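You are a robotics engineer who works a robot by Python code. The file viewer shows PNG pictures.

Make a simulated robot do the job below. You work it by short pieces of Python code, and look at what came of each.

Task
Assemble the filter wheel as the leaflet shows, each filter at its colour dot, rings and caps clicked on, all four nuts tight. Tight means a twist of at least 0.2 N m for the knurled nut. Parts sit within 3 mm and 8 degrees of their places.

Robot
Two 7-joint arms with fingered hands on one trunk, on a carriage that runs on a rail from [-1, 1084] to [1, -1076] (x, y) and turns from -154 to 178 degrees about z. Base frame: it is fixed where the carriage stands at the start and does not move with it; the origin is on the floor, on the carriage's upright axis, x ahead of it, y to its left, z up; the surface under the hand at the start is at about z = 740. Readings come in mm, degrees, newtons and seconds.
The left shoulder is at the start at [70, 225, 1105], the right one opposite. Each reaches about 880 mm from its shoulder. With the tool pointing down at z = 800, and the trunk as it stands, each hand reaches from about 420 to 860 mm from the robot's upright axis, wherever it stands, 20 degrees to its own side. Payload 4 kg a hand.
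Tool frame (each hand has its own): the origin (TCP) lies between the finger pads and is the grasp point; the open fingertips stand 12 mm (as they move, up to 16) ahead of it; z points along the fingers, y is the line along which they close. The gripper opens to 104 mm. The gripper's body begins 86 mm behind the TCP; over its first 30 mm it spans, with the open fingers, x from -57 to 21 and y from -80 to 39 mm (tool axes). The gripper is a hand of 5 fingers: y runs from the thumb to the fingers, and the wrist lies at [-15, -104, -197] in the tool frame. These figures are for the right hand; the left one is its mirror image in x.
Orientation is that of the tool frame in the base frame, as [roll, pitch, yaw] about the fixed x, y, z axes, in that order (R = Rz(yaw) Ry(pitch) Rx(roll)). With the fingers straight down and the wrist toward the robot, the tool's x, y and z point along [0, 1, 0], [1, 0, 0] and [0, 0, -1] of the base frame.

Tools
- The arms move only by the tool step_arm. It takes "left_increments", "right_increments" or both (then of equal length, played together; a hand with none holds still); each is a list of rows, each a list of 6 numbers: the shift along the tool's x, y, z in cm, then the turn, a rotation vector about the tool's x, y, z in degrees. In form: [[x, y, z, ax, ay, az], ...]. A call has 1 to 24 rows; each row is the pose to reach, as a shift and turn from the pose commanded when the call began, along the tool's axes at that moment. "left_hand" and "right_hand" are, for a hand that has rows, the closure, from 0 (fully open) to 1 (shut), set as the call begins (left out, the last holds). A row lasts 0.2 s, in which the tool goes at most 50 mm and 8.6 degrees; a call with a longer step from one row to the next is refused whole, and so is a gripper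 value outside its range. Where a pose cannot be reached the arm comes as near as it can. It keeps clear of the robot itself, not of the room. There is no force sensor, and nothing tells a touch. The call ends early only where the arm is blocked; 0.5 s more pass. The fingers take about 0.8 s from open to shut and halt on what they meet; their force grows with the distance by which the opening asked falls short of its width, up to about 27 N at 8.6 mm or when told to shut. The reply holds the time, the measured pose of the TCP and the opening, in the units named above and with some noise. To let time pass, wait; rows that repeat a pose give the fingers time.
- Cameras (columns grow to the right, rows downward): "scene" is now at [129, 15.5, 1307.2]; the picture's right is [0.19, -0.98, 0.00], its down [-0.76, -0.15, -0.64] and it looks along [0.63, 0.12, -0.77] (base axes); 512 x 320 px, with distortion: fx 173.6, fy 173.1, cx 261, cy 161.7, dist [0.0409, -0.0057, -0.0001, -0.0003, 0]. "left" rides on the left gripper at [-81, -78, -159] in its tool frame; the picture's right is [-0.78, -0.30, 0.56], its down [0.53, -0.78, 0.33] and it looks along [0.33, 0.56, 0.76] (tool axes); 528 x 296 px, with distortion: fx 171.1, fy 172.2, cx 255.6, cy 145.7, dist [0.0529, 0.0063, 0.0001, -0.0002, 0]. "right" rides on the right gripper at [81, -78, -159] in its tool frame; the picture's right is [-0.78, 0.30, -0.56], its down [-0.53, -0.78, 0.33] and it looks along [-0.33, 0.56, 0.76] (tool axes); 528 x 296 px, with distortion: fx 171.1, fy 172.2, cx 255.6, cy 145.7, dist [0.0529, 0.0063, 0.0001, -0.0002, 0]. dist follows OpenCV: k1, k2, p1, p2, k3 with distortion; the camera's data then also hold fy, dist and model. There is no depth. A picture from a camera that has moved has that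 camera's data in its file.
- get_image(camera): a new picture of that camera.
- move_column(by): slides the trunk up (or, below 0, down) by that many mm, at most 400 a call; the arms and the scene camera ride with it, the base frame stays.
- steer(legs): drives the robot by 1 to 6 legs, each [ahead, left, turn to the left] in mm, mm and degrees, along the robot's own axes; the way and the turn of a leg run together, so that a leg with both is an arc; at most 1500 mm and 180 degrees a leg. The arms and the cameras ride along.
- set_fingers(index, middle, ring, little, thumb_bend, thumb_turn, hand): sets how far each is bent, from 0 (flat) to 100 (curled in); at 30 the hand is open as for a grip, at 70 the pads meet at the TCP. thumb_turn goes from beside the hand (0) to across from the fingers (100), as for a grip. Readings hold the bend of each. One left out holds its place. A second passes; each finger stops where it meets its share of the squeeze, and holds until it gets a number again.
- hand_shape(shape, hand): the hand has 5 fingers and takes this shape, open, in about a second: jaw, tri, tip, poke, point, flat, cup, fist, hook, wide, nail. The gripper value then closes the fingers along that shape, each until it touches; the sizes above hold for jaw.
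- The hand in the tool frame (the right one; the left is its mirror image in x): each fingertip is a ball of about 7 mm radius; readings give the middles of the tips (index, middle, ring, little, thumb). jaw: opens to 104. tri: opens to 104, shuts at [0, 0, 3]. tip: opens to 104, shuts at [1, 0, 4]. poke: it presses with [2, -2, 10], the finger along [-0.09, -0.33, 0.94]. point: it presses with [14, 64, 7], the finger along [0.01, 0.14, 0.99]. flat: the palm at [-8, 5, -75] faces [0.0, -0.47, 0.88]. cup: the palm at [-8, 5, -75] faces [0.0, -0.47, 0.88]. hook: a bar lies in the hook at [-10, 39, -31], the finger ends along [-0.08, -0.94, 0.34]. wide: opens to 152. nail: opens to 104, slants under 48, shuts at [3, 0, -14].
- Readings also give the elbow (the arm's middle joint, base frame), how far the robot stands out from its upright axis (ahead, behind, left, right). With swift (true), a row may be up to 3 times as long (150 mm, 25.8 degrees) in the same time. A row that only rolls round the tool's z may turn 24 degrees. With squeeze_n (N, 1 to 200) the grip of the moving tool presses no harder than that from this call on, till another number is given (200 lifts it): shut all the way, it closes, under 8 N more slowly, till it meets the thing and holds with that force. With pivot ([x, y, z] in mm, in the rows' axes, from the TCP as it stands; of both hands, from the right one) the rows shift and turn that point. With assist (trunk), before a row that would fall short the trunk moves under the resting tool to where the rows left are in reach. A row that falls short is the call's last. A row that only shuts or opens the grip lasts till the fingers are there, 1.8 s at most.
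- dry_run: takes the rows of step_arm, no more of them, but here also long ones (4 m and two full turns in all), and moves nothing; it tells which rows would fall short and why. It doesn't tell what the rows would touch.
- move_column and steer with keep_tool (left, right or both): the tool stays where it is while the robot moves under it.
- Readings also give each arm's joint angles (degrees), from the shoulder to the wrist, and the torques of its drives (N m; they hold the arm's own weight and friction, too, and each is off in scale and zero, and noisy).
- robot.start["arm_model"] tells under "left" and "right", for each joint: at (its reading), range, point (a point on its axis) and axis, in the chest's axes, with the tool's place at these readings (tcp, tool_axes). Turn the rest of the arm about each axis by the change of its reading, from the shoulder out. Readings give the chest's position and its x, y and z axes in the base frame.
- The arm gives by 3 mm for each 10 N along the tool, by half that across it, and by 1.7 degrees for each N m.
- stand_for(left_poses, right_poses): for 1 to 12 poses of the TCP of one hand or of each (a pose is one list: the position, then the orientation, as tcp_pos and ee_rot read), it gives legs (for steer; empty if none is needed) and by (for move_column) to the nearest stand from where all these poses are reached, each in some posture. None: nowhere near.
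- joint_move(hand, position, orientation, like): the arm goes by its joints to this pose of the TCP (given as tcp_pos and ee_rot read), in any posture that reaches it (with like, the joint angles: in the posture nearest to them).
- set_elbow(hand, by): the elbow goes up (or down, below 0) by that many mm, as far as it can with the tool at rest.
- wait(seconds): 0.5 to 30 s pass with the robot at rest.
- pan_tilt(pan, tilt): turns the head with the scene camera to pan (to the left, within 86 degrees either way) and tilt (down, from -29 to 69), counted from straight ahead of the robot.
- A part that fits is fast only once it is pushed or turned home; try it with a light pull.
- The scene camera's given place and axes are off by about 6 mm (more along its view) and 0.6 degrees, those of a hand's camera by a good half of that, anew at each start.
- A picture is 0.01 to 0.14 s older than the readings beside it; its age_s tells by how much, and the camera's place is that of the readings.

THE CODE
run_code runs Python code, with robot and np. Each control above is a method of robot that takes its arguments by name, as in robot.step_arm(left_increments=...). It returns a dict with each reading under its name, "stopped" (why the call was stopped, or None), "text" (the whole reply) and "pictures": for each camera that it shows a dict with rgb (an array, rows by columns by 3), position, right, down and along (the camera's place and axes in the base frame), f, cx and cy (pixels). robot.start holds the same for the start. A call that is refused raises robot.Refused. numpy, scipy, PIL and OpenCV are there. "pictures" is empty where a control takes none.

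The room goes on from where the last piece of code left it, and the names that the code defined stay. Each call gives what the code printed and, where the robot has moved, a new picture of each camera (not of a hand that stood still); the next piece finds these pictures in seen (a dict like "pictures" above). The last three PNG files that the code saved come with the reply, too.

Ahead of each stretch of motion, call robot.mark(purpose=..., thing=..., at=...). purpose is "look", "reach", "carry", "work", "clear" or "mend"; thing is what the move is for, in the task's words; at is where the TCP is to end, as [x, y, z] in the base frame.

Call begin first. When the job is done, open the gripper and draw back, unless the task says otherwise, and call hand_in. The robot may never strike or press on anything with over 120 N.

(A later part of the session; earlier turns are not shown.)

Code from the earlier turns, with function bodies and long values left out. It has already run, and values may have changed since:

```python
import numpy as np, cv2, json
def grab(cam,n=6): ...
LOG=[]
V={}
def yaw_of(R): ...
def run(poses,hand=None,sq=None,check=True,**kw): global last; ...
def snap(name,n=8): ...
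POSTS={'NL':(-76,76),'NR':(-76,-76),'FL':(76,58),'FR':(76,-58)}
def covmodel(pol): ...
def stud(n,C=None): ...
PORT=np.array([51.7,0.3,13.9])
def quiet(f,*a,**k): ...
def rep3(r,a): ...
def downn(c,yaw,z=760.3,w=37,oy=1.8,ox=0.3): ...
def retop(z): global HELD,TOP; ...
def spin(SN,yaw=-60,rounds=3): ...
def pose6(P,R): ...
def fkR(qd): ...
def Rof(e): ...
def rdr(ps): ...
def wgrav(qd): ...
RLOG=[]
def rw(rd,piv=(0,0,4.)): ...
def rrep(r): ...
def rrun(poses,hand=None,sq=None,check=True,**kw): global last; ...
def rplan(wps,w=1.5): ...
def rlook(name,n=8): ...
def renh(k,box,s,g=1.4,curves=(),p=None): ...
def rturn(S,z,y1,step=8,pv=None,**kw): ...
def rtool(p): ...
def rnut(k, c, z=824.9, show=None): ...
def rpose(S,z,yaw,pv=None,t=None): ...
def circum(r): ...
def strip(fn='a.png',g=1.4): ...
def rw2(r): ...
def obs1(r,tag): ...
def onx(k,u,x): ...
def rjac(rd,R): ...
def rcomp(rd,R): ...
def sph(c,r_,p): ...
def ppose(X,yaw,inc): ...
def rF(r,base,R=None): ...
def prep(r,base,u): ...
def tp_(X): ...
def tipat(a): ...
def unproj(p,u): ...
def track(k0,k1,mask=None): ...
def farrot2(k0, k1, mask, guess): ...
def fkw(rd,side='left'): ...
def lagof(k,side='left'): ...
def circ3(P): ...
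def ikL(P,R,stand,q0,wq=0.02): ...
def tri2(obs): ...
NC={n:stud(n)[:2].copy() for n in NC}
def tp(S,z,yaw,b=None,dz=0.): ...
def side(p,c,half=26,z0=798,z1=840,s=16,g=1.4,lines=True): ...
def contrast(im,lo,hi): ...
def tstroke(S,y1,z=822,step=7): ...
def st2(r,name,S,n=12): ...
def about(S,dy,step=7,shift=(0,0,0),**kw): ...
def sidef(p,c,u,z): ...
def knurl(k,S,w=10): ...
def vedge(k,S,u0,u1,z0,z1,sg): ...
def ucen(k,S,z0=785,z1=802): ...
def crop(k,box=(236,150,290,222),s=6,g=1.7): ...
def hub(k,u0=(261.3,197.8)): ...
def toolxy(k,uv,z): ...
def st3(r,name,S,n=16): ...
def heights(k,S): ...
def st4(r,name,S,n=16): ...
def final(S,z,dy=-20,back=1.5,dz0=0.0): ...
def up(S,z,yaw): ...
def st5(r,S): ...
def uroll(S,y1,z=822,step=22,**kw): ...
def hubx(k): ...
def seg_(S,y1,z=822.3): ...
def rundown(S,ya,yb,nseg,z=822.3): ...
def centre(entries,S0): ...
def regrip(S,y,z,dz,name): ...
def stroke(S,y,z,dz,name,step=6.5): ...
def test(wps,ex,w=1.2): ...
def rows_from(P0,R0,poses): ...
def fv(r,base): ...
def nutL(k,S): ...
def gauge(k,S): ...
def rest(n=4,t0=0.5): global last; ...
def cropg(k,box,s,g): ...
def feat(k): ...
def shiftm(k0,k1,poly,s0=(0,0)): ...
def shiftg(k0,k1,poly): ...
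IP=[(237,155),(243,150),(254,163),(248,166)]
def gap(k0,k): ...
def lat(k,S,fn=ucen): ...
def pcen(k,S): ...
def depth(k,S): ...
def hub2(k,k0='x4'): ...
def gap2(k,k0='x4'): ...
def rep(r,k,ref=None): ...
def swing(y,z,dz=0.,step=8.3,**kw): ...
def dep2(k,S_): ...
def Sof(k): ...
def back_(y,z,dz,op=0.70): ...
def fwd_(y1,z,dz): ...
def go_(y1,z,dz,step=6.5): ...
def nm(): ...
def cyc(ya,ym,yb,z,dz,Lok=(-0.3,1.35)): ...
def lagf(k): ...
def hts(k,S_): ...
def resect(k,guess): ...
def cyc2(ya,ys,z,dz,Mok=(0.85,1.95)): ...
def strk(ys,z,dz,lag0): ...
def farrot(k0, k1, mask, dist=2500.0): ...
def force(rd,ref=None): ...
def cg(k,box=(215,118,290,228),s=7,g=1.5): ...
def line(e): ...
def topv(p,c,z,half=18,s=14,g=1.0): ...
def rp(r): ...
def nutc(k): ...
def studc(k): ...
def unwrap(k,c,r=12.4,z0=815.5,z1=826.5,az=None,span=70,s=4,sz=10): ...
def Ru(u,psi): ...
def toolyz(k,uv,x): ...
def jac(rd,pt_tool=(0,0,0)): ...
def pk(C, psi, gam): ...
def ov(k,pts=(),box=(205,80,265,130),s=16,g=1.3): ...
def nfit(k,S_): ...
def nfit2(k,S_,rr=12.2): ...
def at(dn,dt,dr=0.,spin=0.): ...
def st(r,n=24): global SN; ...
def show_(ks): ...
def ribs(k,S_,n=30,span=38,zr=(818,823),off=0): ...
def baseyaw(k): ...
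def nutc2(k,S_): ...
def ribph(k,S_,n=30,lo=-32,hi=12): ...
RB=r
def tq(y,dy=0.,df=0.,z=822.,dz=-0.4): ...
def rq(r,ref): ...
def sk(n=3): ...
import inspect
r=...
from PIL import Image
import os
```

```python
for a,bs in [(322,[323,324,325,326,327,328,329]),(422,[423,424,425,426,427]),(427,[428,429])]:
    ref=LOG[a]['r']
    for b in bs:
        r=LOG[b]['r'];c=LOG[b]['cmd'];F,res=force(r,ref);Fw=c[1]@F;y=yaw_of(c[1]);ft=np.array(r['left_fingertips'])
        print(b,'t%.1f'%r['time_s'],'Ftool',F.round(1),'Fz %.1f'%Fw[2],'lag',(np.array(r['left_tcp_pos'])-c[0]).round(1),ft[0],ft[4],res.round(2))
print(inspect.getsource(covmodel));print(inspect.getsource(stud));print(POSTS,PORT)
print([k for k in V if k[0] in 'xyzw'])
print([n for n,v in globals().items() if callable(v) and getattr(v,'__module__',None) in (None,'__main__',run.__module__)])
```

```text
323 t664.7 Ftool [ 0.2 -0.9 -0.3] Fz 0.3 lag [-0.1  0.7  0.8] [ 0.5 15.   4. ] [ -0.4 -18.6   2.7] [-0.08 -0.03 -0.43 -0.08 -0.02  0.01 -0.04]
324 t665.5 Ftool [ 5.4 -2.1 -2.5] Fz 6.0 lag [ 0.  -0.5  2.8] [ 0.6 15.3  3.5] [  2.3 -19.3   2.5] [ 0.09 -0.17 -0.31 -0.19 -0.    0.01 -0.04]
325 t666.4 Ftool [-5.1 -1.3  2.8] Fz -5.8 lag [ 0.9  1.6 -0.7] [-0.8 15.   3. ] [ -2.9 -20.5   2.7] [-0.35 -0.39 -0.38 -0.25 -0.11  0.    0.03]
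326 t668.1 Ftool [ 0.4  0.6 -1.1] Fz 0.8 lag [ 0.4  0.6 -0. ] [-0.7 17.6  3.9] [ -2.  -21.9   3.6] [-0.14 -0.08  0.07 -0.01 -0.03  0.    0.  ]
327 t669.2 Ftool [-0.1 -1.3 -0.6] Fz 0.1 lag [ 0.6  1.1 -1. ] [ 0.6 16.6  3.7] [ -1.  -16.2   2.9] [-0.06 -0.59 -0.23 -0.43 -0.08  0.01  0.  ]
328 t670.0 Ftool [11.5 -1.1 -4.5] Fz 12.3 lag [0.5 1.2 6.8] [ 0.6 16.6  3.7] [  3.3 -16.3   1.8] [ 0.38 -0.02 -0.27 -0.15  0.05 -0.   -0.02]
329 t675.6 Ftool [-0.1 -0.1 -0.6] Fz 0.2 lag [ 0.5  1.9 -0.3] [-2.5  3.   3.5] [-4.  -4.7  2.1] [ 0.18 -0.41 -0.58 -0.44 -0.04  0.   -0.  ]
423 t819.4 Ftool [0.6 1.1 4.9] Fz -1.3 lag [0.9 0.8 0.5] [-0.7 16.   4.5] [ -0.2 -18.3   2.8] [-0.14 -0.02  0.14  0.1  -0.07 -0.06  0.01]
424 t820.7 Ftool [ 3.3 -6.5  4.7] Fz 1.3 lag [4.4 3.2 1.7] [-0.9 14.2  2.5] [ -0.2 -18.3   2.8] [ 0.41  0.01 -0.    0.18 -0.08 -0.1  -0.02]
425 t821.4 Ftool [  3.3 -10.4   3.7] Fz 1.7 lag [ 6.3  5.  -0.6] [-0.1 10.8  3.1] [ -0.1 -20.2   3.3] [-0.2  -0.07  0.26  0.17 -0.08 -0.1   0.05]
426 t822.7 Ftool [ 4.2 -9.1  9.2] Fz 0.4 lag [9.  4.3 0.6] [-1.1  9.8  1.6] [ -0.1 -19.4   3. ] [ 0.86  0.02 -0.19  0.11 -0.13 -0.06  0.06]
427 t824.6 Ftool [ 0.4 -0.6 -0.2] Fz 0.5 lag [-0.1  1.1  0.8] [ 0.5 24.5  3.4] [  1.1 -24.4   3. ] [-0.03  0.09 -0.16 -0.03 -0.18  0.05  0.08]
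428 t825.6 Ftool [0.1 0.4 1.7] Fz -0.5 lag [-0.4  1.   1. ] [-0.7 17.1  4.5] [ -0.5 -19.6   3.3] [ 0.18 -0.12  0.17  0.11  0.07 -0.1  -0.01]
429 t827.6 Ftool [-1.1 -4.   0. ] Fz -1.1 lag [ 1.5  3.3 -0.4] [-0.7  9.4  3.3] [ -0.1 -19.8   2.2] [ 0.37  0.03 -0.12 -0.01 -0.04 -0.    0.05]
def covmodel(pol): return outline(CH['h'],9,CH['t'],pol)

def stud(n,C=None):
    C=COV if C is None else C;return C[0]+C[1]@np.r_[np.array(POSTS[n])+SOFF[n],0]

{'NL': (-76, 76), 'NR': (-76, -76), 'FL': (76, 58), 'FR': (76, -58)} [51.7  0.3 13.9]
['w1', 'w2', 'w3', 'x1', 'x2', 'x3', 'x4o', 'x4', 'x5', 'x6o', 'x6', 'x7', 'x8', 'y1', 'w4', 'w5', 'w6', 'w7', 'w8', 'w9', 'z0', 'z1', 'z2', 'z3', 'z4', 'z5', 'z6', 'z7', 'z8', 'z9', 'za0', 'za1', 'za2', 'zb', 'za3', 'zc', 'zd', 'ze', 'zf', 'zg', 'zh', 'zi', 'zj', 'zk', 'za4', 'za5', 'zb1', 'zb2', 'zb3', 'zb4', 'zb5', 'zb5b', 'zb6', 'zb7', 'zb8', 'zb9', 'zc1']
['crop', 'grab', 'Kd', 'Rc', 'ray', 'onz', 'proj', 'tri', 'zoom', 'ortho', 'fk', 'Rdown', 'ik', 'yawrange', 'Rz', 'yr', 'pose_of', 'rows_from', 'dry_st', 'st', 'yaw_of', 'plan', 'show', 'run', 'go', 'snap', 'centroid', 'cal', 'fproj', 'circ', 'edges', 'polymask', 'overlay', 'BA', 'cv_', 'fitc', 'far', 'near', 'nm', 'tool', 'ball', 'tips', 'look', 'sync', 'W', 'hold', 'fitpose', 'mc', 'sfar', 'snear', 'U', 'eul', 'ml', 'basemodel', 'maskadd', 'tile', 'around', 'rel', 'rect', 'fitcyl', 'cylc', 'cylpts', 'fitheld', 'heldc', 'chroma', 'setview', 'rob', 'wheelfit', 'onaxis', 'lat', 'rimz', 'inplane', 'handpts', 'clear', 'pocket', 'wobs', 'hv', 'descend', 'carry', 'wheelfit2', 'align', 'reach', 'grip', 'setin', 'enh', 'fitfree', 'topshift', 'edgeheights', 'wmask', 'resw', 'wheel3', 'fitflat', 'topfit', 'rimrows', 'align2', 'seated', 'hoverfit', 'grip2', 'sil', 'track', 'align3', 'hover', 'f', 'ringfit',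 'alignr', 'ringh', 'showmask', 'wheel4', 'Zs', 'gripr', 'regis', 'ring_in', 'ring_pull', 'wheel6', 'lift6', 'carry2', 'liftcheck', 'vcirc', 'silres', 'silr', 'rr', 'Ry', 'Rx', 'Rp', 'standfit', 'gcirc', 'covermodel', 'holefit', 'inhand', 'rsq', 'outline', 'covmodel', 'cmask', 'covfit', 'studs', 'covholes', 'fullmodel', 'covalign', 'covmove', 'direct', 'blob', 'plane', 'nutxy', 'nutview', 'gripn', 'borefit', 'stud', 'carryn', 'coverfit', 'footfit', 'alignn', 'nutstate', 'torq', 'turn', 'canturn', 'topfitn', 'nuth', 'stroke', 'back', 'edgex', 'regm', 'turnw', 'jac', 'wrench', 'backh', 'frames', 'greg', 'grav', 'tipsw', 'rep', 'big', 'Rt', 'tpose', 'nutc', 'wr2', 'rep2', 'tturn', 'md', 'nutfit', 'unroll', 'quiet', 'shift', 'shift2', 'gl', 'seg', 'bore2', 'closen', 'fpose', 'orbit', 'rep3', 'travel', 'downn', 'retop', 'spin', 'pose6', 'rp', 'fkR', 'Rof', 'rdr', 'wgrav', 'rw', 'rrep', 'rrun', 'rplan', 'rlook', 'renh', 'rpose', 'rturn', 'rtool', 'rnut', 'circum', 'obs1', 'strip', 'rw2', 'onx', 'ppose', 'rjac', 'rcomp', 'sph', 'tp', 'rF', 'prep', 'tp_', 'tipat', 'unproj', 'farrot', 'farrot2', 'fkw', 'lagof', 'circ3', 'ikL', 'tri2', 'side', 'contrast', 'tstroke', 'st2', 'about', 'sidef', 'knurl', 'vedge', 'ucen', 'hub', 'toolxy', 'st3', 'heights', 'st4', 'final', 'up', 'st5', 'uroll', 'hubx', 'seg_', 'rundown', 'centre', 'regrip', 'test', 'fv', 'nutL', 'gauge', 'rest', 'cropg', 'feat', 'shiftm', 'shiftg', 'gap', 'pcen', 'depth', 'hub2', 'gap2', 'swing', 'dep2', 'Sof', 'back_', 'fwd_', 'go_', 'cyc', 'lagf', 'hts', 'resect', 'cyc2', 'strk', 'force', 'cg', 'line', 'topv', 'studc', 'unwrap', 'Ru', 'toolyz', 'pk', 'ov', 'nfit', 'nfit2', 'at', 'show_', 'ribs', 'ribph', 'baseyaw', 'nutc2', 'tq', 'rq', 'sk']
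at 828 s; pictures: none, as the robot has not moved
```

```python
for i,l in enumerate(LOG):
    r=l['r'];c=l['cmd']
    if i<185 or i>272: continue
    ft=np.array(r['left_fingertips']);R_=c[1]
    tilt=np.degrees(np.arccos(min(1,-R_[2,2])))
    if c[0][2]<835: print(i,'t%.0f'%r['time_s'],r['left_shape'],c[0].round(0),'yaw %.0f tilt %.0f w %.1f'%(yaw_of(R_),tilt,r['left_gripper_width']),ft[0].round(0),ft[1].round(0),ft[4].round(0))
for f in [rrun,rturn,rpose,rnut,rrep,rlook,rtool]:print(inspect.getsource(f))
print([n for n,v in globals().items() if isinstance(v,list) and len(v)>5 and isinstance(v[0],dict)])
```

```text
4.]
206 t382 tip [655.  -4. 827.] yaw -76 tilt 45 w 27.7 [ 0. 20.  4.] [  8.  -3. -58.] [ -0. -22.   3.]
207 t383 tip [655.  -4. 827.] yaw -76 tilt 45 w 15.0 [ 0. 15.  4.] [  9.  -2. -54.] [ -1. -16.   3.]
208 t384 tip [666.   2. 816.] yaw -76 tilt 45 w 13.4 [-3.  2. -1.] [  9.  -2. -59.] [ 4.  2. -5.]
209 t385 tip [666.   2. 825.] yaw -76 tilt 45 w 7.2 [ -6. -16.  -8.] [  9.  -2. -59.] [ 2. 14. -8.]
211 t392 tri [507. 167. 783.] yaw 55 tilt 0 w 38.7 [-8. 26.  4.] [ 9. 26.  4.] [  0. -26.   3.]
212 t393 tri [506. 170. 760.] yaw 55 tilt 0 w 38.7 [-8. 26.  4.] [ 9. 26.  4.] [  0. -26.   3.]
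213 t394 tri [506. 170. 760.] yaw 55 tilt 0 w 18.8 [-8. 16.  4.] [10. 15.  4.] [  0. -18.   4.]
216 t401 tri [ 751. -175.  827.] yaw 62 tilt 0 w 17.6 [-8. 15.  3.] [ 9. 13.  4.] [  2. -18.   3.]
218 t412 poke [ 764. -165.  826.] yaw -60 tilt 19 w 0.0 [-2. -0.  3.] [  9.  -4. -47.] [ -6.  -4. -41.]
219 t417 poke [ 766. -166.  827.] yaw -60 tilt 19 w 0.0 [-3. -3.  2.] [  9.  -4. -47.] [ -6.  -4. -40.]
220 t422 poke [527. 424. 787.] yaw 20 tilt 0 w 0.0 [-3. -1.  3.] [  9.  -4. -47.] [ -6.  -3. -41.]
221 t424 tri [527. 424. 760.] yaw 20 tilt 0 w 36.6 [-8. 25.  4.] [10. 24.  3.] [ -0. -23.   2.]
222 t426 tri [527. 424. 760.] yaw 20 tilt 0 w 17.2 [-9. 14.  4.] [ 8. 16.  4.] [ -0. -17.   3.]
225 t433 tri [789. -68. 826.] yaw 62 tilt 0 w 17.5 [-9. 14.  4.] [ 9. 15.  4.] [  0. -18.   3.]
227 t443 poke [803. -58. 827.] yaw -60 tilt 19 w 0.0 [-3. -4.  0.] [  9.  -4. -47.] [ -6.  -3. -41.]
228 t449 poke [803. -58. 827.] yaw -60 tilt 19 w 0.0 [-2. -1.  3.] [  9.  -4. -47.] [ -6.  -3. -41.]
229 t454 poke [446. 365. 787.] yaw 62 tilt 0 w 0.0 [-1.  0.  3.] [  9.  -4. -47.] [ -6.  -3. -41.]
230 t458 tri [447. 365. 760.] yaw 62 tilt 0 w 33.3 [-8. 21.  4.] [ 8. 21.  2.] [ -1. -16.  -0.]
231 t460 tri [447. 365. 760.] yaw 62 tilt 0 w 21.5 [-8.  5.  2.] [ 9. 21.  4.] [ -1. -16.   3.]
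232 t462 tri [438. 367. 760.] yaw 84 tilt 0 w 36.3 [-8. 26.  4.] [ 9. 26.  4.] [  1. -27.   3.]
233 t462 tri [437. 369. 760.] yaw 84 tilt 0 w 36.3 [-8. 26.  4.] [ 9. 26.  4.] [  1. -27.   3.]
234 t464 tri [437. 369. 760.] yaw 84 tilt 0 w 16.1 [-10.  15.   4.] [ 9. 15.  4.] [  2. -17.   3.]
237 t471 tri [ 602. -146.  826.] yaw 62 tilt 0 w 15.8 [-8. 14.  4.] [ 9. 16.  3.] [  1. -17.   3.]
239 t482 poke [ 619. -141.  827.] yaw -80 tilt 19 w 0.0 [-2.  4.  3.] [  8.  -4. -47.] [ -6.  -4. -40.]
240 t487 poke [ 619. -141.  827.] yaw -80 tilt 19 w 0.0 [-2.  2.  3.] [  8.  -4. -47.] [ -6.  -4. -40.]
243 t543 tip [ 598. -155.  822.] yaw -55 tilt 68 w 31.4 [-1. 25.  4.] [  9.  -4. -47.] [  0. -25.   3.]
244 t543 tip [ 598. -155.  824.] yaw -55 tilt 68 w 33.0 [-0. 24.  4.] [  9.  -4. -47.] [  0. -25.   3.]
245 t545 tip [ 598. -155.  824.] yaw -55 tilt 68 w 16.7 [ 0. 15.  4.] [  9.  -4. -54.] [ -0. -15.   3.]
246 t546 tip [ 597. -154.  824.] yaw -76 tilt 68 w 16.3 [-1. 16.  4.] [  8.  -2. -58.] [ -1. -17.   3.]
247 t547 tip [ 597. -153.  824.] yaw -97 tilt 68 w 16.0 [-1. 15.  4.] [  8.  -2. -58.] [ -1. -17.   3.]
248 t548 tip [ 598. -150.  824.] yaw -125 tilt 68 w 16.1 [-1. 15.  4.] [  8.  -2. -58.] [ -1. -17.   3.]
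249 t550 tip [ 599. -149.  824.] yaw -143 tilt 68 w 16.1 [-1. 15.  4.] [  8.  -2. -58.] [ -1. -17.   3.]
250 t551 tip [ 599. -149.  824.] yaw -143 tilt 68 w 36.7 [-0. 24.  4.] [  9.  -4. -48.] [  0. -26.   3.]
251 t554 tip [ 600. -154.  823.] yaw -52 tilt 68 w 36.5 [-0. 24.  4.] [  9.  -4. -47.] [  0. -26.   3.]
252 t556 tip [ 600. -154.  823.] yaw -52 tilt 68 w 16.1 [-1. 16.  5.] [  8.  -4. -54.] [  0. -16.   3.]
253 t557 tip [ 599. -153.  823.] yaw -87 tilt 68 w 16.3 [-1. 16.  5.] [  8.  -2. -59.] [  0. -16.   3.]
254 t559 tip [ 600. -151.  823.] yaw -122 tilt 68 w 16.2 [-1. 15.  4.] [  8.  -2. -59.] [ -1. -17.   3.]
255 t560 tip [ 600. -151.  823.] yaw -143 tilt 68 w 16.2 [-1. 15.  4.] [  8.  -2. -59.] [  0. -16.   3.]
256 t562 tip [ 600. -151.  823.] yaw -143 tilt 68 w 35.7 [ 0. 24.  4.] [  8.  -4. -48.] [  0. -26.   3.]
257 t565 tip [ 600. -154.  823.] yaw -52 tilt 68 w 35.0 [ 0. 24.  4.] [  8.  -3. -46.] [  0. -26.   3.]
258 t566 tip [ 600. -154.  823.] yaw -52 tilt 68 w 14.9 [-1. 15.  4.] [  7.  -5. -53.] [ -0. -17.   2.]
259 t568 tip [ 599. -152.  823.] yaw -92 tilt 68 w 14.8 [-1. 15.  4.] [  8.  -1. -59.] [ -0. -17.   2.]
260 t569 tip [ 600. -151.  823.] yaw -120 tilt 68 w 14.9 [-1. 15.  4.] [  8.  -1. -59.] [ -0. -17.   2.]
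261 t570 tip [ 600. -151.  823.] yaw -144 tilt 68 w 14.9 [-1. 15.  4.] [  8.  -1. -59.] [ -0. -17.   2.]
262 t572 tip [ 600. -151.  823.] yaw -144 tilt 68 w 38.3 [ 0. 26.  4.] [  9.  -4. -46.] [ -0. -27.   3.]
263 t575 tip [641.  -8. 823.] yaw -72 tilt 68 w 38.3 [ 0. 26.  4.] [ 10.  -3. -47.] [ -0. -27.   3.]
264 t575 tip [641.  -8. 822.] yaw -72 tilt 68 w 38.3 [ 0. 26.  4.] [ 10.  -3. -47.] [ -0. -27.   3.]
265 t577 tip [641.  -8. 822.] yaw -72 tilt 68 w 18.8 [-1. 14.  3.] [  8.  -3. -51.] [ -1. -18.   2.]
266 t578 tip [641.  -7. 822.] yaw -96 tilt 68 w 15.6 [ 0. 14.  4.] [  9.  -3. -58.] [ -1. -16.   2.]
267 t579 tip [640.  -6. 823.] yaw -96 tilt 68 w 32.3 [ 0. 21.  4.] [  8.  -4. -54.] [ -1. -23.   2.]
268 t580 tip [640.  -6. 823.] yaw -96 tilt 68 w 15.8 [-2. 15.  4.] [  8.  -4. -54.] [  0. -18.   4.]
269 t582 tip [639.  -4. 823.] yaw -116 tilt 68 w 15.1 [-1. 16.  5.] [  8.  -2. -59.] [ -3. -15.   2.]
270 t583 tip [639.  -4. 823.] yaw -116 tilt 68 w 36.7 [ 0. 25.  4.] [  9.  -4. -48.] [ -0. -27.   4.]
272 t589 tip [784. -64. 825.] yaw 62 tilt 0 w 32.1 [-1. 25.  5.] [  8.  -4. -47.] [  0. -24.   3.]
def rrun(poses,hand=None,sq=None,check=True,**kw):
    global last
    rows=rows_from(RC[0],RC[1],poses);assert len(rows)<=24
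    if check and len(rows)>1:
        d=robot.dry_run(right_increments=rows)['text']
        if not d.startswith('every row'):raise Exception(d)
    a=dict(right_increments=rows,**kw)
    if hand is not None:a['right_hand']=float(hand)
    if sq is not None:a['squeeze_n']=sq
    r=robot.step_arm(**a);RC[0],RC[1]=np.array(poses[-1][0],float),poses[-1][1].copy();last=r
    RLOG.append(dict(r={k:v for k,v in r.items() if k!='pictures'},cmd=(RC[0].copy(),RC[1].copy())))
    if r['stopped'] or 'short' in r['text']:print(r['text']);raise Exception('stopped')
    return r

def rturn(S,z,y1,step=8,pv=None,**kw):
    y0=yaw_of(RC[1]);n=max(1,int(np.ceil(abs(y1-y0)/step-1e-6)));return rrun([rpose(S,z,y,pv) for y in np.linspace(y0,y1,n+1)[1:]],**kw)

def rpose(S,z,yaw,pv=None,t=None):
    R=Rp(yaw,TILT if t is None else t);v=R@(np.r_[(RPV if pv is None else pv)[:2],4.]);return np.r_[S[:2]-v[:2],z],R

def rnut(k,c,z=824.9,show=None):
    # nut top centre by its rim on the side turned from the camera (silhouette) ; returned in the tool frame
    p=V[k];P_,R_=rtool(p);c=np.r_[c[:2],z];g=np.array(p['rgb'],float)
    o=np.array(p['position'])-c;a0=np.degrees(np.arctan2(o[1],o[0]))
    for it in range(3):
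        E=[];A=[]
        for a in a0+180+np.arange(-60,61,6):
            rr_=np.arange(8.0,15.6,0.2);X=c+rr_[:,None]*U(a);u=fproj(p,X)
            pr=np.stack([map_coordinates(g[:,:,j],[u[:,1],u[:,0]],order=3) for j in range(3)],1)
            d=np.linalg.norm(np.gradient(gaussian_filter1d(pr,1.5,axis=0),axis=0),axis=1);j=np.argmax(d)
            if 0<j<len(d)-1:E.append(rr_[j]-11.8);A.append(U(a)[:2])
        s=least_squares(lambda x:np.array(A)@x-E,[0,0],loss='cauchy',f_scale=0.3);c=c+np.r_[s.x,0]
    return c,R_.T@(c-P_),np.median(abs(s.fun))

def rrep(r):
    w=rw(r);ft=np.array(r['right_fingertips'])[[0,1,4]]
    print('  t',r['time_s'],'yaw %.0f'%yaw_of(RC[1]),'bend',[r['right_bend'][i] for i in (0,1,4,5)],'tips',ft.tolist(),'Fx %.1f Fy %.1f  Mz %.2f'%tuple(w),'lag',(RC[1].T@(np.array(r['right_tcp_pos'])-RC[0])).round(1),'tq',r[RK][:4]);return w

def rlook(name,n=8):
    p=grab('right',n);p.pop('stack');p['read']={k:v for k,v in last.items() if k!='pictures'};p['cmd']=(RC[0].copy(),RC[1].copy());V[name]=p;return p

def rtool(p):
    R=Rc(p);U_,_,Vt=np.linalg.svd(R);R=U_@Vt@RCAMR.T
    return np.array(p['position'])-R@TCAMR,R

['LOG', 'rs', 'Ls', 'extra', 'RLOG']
at 828 s; pictures: none, as the robot has not moved
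```

```python
for i,l in enumerate(RLOG):
    r=l['r'];c=l['cmd'];ft=np.array(r['right_fingertips']);R_=c[1]
    tilt=np.degrees(np.arccos(min(1,-R_[2,2])))
    print(i,'t%.0f'%r['time_s'],r['right_shape'],c[0].round(1),'yaw %.0f tilt %.0f w %.1f'%(yaw_of(R_),tilt,r['right_gripper_width']),ft[0].round(1),ft[1].round(1),ft[4].round(1),r['right_bend'],'lag',(R_.T@(np.array(r['right_tcp_pos'])-c[0])).round(1))
print()
for i,l in enumerate(LOG):
    r=l['r'];c=l['cmd']
    if i<150 or i>205: continue
    ft=np.array(r['left_fingertips']);R_=c[1]
    tilt=np.degrees(np.arccos(min(1,-R_[2,2])))
    if 815<c[0][2]<835: print(i,'t%.0f'%r['time_s'],r['left_shape'],c[0].round(0),'yaw %.0f tilt %.0f w %.1f'%(yaw_of(R_),tilt,r['left_gripper_width']),ft[0].round(0),ft[1].round(0),ft[4].round(0),'lag',(R_.T@(np.array(r['left_tcp_pos'])-c[0])).round(1))
```

```text
0 t497 tri [650.2  -1.5 848. ] yaw 30 tilt 0 w 37.8 [ 8.5 26.8  4.6] [-7.9 25.9  4.2] [  0.5 -26.1   2.8] [56.0, 55.0, 95.0, 96.0, 56.0, 100.0] lag [-1.1  0.9  0.1]
1 t498 tri [648.7   1.2 825.2] yaw 30 tilt 0 w 37.8 [ 8.5 26.8  4.6] [-7.9 25.9  4.2] [  0.5 -26.1   2.8] [56.0, 55.0, 95.0, 96.0, 56.0, 100.0] lag [-0.2  0.1  0.2]
2 t499 tri [648.7   1.2 825.2] yaw 30 tilt 0 w 17.2 [ 8.6 13.3  3.6] [-7.7 16.6  4.4] [  0.6 -20.3   3. ] [65.0, 62.0, 95.0, 96.0, 61.0, 100.0] lag [-0.3  0.4 -0.2]
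3 t500 tri [649.3   1.3 825.2] yaw 15 tilt 0 w 15.0 [ 9.5 10.7  3.9] [-8.  15.   4.3] [ -4.2 -17.    1.5] [68.0, 64.0, 100.0, 100.0, 62.0, 100.0] lag [ 0.2 -0.6  0.4]
4 t501 tri [649.8   1.3 825.2] yaw 3 tilt 0 w 8.7 [8.3 6.9 2. ] [-12.2   9.1   2.3] [10.9  3.1 -2.9] [71.0, 70.0, 100.0, 100.0, 69.0, 98.0] lag [2.9 3.9 1.3]
5 t502 tri [649.8   1.3 830. ] yaw 3 tilt 0 w 38.6 [ 9.3 25.2  4. ] [-8.  26.   2.9] [ -1.  -30.2   3. ] [56.0, 56.0, 95.0, 96.0, 55.0, 100.0] lag [-0.3  0.6 -0.6]
6 t504 tri [647.7  -1.9 820.5] yaw 30 tilt 0 w 31.2 [ 8.9 21.5  4.1] [-9.4 22.9  4.5] [  0.6 -24.    3.8] [58.0, 58.0, 95.0, 96.0, 59.0, 100.0] lag [ 0.   0.7 -2.9]
7 t504 tri [647.5  -1.9 823.3] yaw 30 tilt 2 w 20.2 [ 9.  15.1  3. ] [-9.6 14.2  4.5] [  0.2 -21.7   3.3] [65.0, 64.0, 95.0, 96.0, 60.0, 100.0] lag [ 0.   0.2 -0.1]
8 t505 tri [647.5  -1.9 823.3] yaw 30 tilt 2 w 16.0 [ 9.9 12.4  3.1] [-9.2 12.8  3.1] [ -0.3 -18.3   2.6] [67.0, 66.0, 98.0, 99.0, 61.0, 100.0] lag [-0.  -0.3  0.3]
9 t508 tri [647.5  -1.9 824.3] yaw 30 tilt 2 w 36.3 [ 8.9 24.1  1.8] [-9.  24.2  3.8] [ -1.2 -25.3   3.2] [58.0, 57.0, 95.0, 96.0, 56.0, 100.0] lag [ 1.2  1.  -0.1]
10 t509 tri [647.3  -0.7 823.3] yaw 30 tilt 2 w 22.5 [ 8.8 15.   3.9] [-9.  14.8  4.1] [ -0.4 -21.8   2.7] [64.0, 63.0, 95.0, 96.0, 59.0, 100.0] lag [-0.7  0.5  0. ]
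11 t510 tri [647.3  -0.7 823.3] yaw 30 tilt 2 w 19.6 [ 8.9 12.2  3. ] [-9.  14.   3.2] [  0.  -19.2   1.9] [67.0, 65.0, 97.0, 98.0, 61.0, 100.0] lag [-0.3 -0.8  0.7]
12 t511 tri [648.   -0.7 823.3] yaw 10 tilt 2 w 16.0 [ 8.2 10.2  3.5] [-7.9 15.2  4.1] [  1.  -18.6   1.5] [69.0, 64.0, 100.0, 100.0, 61.0, 100.0] lag [2.4 1.  1. ]
13 t512 tri [648.4  -0.8 823.3] yaw -2 tilt 2 w 15.7 [7.7 9.3 3.5] [-7.9 15.2  4.1] [ -1.9 -18.3   1.5] [70.0, 63.0, 100.0, 100.0, 62.0, 100.0] lag [ 3.1 -0.3 -0.2]
14 t513 tri [648.8  -0.9 823.3] yaw -12 tilt 2 w 15.8 [8. 7. 3.] [-10.  15.   4.] [  3.9 -14.6   2.2] [70.0, 63.0, 100.0, 100.0, 62.0, 100.0] lag [ 4.3 -0.5 -0. ]
15 t514 tri [648.8  -0.9 824.3] yaw -12 tilt 2 w 28.3 [ 8.9 15.9  2.4] [-9.7 22.1  4.7] [  3.5 -22.6   2.2] [63.0, 58.0, 100.0, 100.0, 56.0, 99.0] lag [ 0.2  1.6 -0. ]
16 t516 tri [646.3  -1.9 824.8] yaw 42 tilt 3 w 40.2 [ 9.8 26.8  4.3] [-8.7 27.8  4.4] [ -0.1 -28.8   3.6] [54.0, 54.0, 95.0, 96.0, 54.0, 100.0] lag [-1.5 -1.1 -0.8]
17 t517 tri [646.4   0.1 823.3] yaw 42 tilt 3 w 15.5 [ 9.5 11.4  4. ] [-9.7 14.1  4. ] [  0.2 -19.3   3.3] [67.0, 64.0, 96.0, 97.0, 62.0, 100.0] lag [-0.2 -0.1 -0.3]
18 t518 tri [646.4   0.1 823.3] yaw 42 tilt 3 w 12.3 [ 9.  10.6  3.5] [-9.7 14.1  4. ] [  0.8 -17.2   3.2] [68.0, 65.0, 100.0, 100.0, 62.0, 100.0] lag [ 0.6 -0.8  0.6]
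19 t519 tri [647.4   0.4 823.3] yaw 22 tilt 2 w 11.5 [8.1 8.4 3.4] [-11.1  14.8   3.6] [ -4.4 -17.1   2.3] [70.0, 64.0, 100.0, 100.0, 62.0, 100.0] lag [3.  0.1 0. ]
20 t520 tri [647.9   0.4 823.3] yaw 12 tilt 2 w 9.7 [9.2 6.3 1.8] [-5.5  9.5  0.8] [ 8.6  2.2 -4. ] [71.0, 70.0, 100.0, 100.0, 67.0, 98.0] lag [4.2 4.3 1.4]
21 t521 tri [647.9   0.4 824.3] yaw 12 tilt 2 w 41.4 [ 9.  27.6  4.1] [-8.5 28.3  3.8] [  0.4 -28.8   2.9] [54.0, 54.0, 95.0, 96.0, 54.0, 100.0] lag [0.4 1.2 1.1]
22 t524 tri [572.9   3.4 886.3] yaw -0 tilt 17 w 40.9 [ 9.  27.6  4.1] [-8.5 28.3  3.8] [  0.1 -28.    2.6] [54.0, 54.0, 95.0, 96.0, 54.0, 100.0] lag [ 0.7 -0.1 -0.1]
23 t527 fingers [544.1  -6.5 852.6] yaw -0 tilt 22 w 101.6 [ 11.6  98.4 -26.1] [-10.2 -11.8 -49.6] [  1.3 -15.    2.7] [0.0, 95.0, 95.0, 95.0, 65.0, 100.0] lag [-1.4  0.1  0.8]
24 t528 fingers [539.6  -5.5 842.8] yaw -0 tilt 22 w 99.5 [ 12.4  95.9 -23.7] [-10.2 -11.8 -49.6] [  1.3 -15.    2.7] [0.0, 95.0, 95.0, 95.0, 65.0, 100.0] lag [-0.   1.  -0.4]
25 t529 fingers [542.9  -6.5 837.9] yaw -0 tilt 22 w 107.6 [ 12.3 102.4 -31.9] [-10.2 -11.8 -49.6] [  1.3 -15.    2.7] [0.0, 95.0, 95.0, 95.0, 65.0, 100.0] lag [-0.7  0.  -0. ]
26 t530 fingers [527.8  -5.8 852. ] yaw -0 tilt 32 w 100.2 [ 12.4  97.  -24.9] [-10.2 -11.8 -49.6] [  0.9 -14.2   2.9] [0.0, 95.0, 95.0, 95.0, 65.0, 100.0] lag [ 1.5  2.4 -5.8]
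27 t532 fingers [523.8  -5.8 880. ] yaw -0 tilt 26 w 100.8 [ 11.4  97.3 -24.8] [-10.2 -11.8 -49.6] [  0.3 -15.3   3.1] [0.0, 95.0, 95.0, 95.0, 66.0, 100.0] lag [-0.3  0.2 -1.5]
28 t534 tri [505. -30. 940.] yaw 5 tilt 0 w 104.1 [ 9.  59.4  4. ] [-8.9 59.1  4.5] [  0.7 -58.9   2.7] [30.0, 30.0, 95.0, 96.0, 30.0, 97.0] lag [-0.7 -0.6 -1. ]

178 t304 tri [694. -99. 828.] yaw 35 tilt 1 w 23.6 [-7. 19.  5.] [10. 20.  4.] [  2. -20.   3.] lag [-0.1  0.5 -0.9]
179 t306 tri [694. -99. 828.] yaw 35 tilt 1 w 36.7 [-7. 25.  4.] [ 8. 26.  4.] [  0. -26.   2.] lag [-0.5 -0.   0.3]
187 t317 tri [651.  -2. 832.] yaw 58 tilt 0 w 17.7 [-9. 15.  4.] [ 7. 16.  4.] [ -0. -17.   2.] lag [-1.1 -0.2 -1. ]
188 t317 tri [651.  -2. 829.] yaw 58 tilt 0 w 18.0 [-10.  14.   5.] [ 8. 14.  4.] [ -2. -18.   2.] lag [-1.5 -0.4 -0.9]
189 t318 tri [651.  -2. 826.] yaw 58 tilt 0 w 18.5 [-8. 15.  4.] [ 8. 14.  4.] [ -1. -17.   3.] lag [-0.6 -0.8 -2.9]
190 t320 tri [652.  -2. 826.] yaw -10 tilt 0 w 19.1 [-8. 15.  2.] [ 9. 14.  4.] [ -0. -18.   2.] lag [-0.3  0.8 -3. ]
191 t321 tri [652.  -3. 826.] yaw -80 tilt 0 w 19.2 [-8. 14.  3.] [ 9. 14.  4.] [  1. -18.   2.] lag [-0.7  0.6 -1.7]
192 t322 tri [652.  -3. 826.] yaw -150 tilt 0 w 18.1 [-8. 14.  3.] [ 9. 14.  4.] [ -1. -18.   3.] lag [ 0.2  1.  -1.5]
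193 t323 tri [652.  -3. 828.] yaw -150 tilt 0 w 23.8 [-9. 18.  4.] [ 8. 17.  4.] [ -1. -21.   3.] lag [ 0.4  0.7 -0.2]
194 t361 tri [652.  -3. 831.] yaw -150 tilt 0 w 45.7 [-10.  29.   4.] [10. 30.  4.] [  1. -32.   4.] lag [-0.1 -0.1  0.1]
195 t363 tri [662.  -6. 825.] yaw -110 tilt 0 w 30.5 [-8. 23.  4.] [ 9. 23.  4.] [  1. -24.   3.] lag [-0.3  1.5 -0.2]
196 t369 tri [659.  -7. 825.] yaw -148 tilt 0 w 36.6 [-10.  25.   4.] [10. 25.  4.] [  0. -26.   4.] lag [0.5 0.2 0. ]
198 t375 tip [656.  -5. 825.] yaw -60 tilt 45 w 35.1 [ 0. 26.  4.] [  9.  -4. -48.] [ -0. -26.   3.] lag [-0.4  0.4 -0.9]
199 t377 tip [656.  -5. 824.] yaw -60 tilt 45 w 16.1 [-0. 16.  4.] [  8.  -4. -53.] [ -0. -17.   4.] lag [ 0.3 -0.8 -1.5]
200 t378 tip [656.  -4. 824.] yaw -68 tilt 45 w 16.0 [-0. 16.  4.] [  8.  -3. -59.] [ -1. -16.   3.] lag [ 0.9  0.  -0.7]
201 t378 tip [655.  -4. 824.] yaw -76 tilt 45 w 15.4 [-0. 16.  4.] [  8.  -3. -59.] [ -3. -16.   3.] lag [1.4 0.3 0.5]
202 t379 tip [659.  -3. 821.] yaw -76 tilt 45 w 15.8 [-0. 16.  4.] [  8.  -3. -59.] [ -3. -16.   3.] lag [ 0.9 -1.1 -5. ]
203 t379 tip [662.  -2. 818.] yaw -76 tilt 45 w 15.8 [-0. 16.  4.] [  8.  -3. -59.] [ -1. -16.   3.] lag [ 0.5  0.1 -7. ]
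204 t380 tip [664.  -2. 815.] yaw -76 tilt 45 w 16.4 [ 0. 15.  4.] [  8.  -3. -59.] [ -2. -16.   3.] lag [ 0.3 -0.8 -9.1]
205 t381 tip [658.  -3. 821.] yaw -76 tilt 45 w 16.3 [ 0. 16.  4.] [  8.  -3. -59.] [  0. -17.   4.] lag [ 0.3 -0.8 -2.2]
at 828 s; pictures: none, as the robot has not moved
```

```python
for k in ['x4','x5','x6']+['a%d'%i for i in list(range(36,50))+list(range(59,66))]:
    try:
        rd=V[k]['read'];c=V[k]['cmd'];ft=np.array(rd['left_fingertips']);tilt=np.degrees(np.arccos(min(1,-c[1][2,2])))
        s=shiftg('x4',k,IP);c0=np.array([246.,158.]);a=toolxy(k,c0+s,-12)-toolxy(k,c0,-12);h=hub2(k)-hub2('x4')
        print(k,'t%.1f'%rd['time_s'],'yaw %.0f tilt %.0f'%(yaw_of(c[1]),tilt),'w',rd['left_gripper_width'],'ix',a[:2].round(2),'hub',h[:2].round(2),'gap %.2f'%(a[1]-h[1]),ft[0],ft[4])
    except Exception as e:print(k,e)
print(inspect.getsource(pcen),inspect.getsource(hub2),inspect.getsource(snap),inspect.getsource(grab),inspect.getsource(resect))
```

```text
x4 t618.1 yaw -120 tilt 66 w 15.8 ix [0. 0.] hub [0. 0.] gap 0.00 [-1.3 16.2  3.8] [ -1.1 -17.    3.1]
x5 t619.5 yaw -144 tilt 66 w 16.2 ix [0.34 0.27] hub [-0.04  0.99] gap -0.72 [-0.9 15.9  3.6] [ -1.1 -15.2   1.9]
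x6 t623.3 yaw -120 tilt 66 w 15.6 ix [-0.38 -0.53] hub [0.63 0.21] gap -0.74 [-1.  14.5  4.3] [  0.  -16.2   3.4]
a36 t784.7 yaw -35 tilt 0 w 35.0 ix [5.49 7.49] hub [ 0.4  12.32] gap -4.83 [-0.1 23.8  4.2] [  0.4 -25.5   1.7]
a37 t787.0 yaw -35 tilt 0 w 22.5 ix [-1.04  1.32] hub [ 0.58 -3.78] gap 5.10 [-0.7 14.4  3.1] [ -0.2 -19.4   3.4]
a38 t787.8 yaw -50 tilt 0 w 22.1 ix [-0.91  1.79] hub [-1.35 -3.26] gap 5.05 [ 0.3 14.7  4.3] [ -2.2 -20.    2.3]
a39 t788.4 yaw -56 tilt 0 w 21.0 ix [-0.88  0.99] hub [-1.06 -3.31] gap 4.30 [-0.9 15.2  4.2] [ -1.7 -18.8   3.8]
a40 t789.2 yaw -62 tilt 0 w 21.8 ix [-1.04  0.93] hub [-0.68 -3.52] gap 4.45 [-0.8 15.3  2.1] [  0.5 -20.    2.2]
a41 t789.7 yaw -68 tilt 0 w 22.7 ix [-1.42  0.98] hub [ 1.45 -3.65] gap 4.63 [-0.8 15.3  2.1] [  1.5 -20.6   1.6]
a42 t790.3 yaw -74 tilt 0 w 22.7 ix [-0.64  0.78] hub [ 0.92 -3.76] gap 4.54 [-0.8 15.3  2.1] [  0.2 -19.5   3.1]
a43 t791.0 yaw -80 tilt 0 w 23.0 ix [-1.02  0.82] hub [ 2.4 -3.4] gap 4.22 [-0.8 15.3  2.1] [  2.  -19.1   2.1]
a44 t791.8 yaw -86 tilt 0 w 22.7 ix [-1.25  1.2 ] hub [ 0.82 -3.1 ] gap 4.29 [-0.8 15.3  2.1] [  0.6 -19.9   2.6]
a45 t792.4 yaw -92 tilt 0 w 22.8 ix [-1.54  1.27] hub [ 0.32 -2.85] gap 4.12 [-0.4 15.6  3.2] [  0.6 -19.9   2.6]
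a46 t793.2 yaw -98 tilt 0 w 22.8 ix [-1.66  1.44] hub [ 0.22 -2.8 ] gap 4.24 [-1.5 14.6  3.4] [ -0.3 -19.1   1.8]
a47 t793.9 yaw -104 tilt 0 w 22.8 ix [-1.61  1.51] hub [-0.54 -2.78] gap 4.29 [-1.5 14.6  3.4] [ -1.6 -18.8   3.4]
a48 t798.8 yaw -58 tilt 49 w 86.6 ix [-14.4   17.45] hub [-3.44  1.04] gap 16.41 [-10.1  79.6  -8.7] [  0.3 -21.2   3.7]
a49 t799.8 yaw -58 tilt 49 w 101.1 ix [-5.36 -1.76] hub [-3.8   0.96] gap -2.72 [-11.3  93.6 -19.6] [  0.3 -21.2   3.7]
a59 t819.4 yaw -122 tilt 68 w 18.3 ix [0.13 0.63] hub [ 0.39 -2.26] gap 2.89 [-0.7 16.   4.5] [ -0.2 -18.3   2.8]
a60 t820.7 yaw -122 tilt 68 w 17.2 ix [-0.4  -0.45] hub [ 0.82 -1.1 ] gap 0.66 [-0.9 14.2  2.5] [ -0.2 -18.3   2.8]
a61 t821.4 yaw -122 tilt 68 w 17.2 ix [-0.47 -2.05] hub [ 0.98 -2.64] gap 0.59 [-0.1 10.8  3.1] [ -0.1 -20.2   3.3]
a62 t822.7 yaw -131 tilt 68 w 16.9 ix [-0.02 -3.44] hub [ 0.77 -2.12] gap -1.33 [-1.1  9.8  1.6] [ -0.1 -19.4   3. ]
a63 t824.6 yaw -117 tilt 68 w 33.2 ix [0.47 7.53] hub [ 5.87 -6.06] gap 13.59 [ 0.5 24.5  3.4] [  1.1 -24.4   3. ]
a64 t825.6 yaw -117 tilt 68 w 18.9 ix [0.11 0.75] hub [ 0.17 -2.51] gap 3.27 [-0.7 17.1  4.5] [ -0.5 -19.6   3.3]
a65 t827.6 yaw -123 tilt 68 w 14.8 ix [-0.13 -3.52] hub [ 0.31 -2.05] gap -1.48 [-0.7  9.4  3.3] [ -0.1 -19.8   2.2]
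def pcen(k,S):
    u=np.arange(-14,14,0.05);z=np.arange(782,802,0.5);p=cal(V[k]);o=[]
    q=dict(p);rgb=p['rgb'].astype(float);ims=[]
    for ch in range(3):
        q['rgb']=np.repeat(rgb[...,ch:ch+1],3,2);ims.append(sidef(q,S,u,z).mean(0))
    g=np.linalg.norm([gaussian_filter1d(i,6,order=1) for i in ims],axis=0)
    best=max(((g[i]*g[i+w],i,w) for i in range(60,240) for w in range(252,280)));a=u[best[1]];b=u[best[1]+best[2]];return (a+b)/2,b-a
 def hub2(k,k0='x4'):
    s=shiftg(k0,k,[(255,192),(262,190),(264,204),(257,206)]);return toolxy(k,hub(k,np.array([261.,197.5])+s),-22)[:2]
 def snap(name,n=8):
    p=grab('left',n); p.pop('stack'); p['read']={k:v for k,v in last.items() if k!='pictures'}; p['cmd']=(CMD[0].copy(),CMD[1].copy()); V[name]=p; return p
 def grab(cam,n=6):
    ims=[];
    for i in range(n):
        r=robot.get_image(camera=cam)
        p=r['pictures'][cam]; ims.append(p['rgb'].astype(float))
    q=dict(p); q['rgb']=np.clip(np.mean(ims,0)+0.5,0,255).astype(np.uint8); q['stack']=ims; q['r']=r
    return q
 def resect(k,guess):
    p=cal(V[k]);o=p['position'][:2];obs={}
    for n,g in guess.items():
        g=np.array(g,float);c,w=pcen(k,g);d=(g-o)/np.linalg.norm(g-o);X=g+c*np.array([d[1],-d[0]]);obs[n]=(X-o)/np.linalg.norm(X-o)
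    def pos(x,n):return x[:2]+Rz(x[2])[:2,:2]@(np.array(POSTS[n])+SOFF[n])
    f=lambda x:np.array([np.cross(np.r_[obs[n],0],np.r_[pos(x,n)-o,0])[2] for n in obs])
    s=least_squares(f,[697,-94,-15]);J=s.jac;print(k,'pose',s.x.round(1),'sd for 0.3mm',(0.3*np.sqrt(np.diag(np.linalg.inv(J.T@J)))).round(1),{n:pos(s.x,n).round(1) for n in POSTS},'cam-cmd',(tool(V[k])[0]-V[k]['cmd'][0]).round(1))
at 828 s; pictures: none, as the robot has not moved
```

```python
robot.mark(purpose='work',thing='near-right knurled nut',at=[597,-148,823])
r=quiet(run,[tq(-123,a,b) for a,b in [(9.5,-0.6),(8,0.3),(6.5,1.2),(6.5,1.2)]])
k=rq(r,RB);sk(3)
```

```text
a66 t 828.5 yaw -123 w 15.5 | push y -0.2 fwd 2.8 down -2.9 | lag y -2.3 fwd -2.6 z -0.3 | post 1.3 L -2.49 ix -1.82 hub 0.24 -0.81 gap -1.01 [-0.2, 12.0, 3.4] [-1.2, -17.9, 3.2]
at 829 s; pictures: scene, a.png
```

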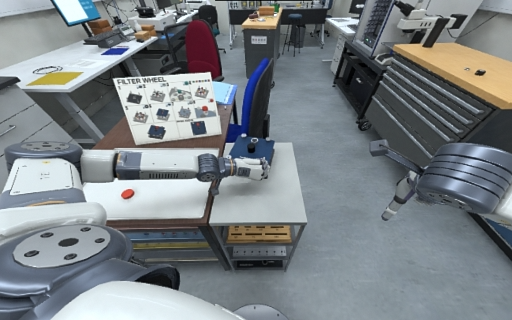

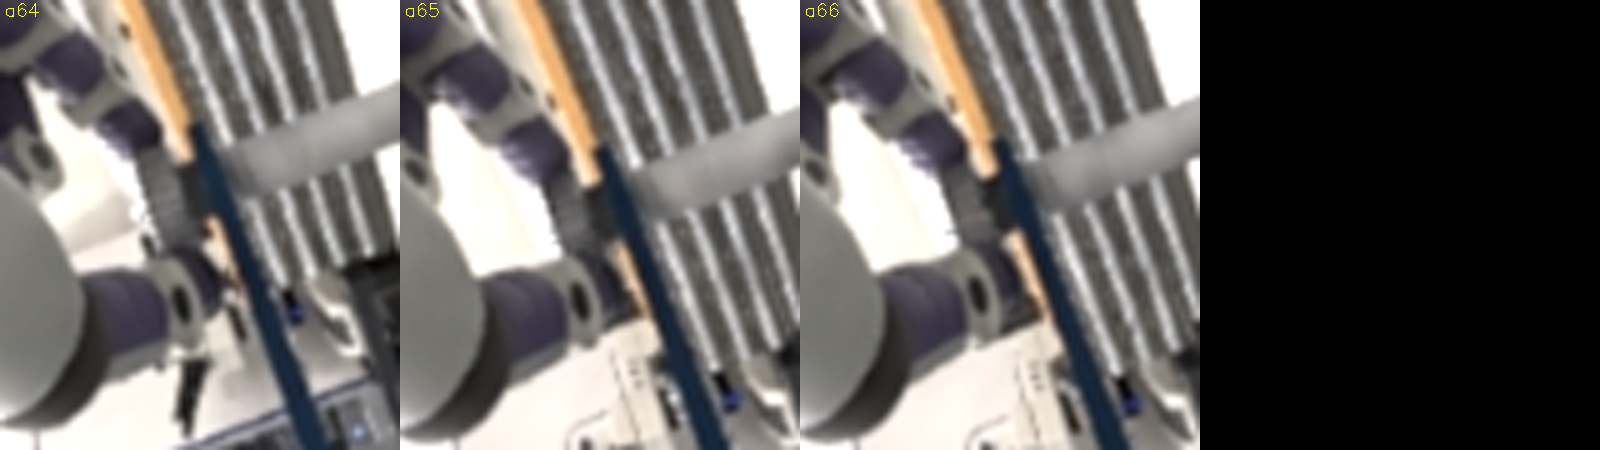

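```python
r=quiet(run,[tq(-123,a,b) for a,b in [(10,0.3),(13.5,-0.5),(17,-1.0),(19,-1.0),(19,-1.0)]])
k=rq(r,RB);sk(3)
```

```text
a67 t 830.0 yaw -123 w 13.7 | push y 6.8 fwd 9.2 down -1.5 | lag y -5.9 fwd -3.4 z -1.6 | post 4.9 L -9.47 ix -7.24 hub -1.01 2.70 gap -9.94 [-1.9, 5.0, 0.1] [-2.9, -13.9, 3.0]
at 830 s; pictures: scene, left, a.png
```

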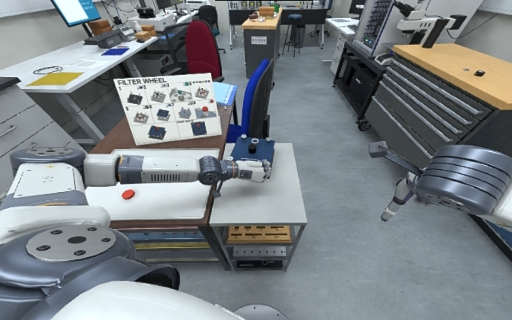

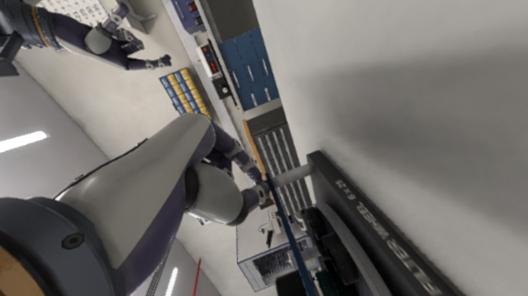

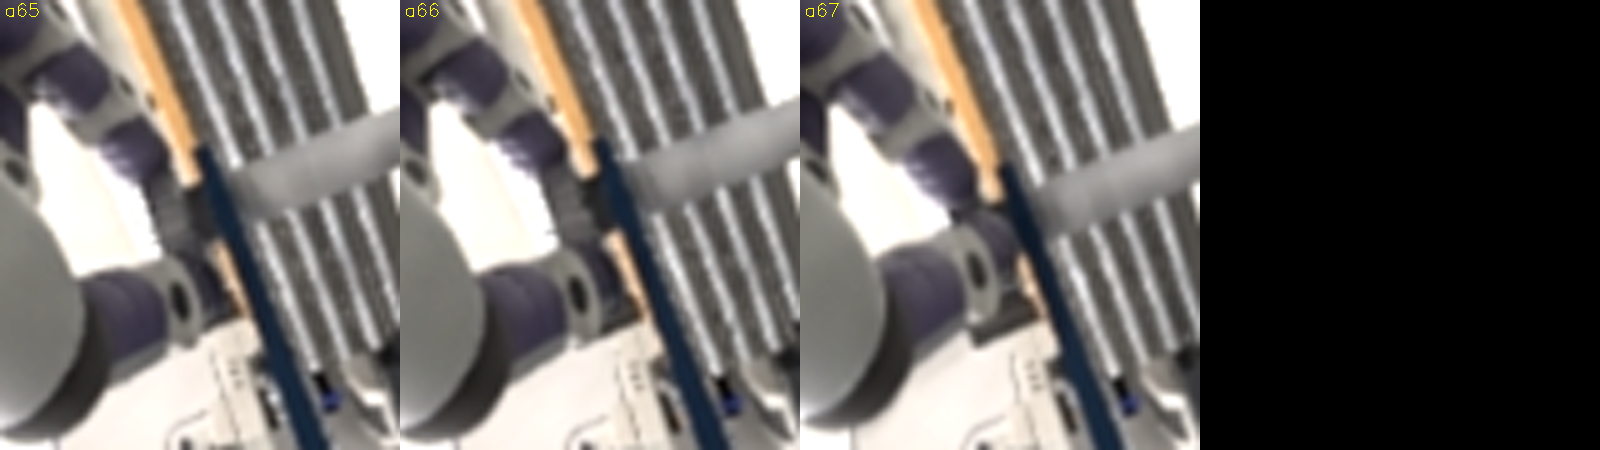

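```python
robot.mark(purpose='mend',thing='near-right knurled nut',at=[598,-147,823])
r=quiet(run,[tq(-123,a,b) for a,b in [(12,-3.5),(7,-3.5),(5,-2.5),(5,-1),(5,0)]],0.68)
k=rq(r,RB);sk(3)
for k in ['a63','a68']:
    try:resect(k,{n:NC[n][:2] for n in NC})
    except Exception as e:print(e)
print(NC)
```

```text
a68 t 831.7 yaw -123 w 33.2 | push y -1.1 fwd -4.4 down -1.6 | lag y -0.6 fwd 0.3 z 0.5 | post 4.5 L 1.11 ix 7.64 hub -6.49 -5.59 gap 13.23 [0.1, 24.4, 4.4] [-0.3, -25.2, 2.8]
a63 pose [702.7 -98.4 -14.2] sd for 0.3mm [0.5 0.2 0.1] {'NL': array([647.9,  -6.9]), 'NR': array([ 610.8, -153.4]), 'FL': array([790. , -61.9]), 'FR': array([ 761.7, -173.3])} cam-cmd [2.1 0.8 0.7]
a68 pose [692.6 -97.3 -14. ] sd for 0.3mm [0.4 0.2 0.1] {'NL': array([637.5,  -5.9]), 'NR': array([ 600.9, -152.7]), 'FL': array([779.9, -60.4]), 'FR': array([ 751.9, -171.9])} cam-cmd [1.  0.6 0.5]
{'NL': array([642.2,  -1.5]), 'FL': array([784.8, -56.3]), 'FR': array([ 756. , -169.3]), 'NR': array([ 602.4, -146.7])}
at 832 s; pictures: scene, left, a.png
```

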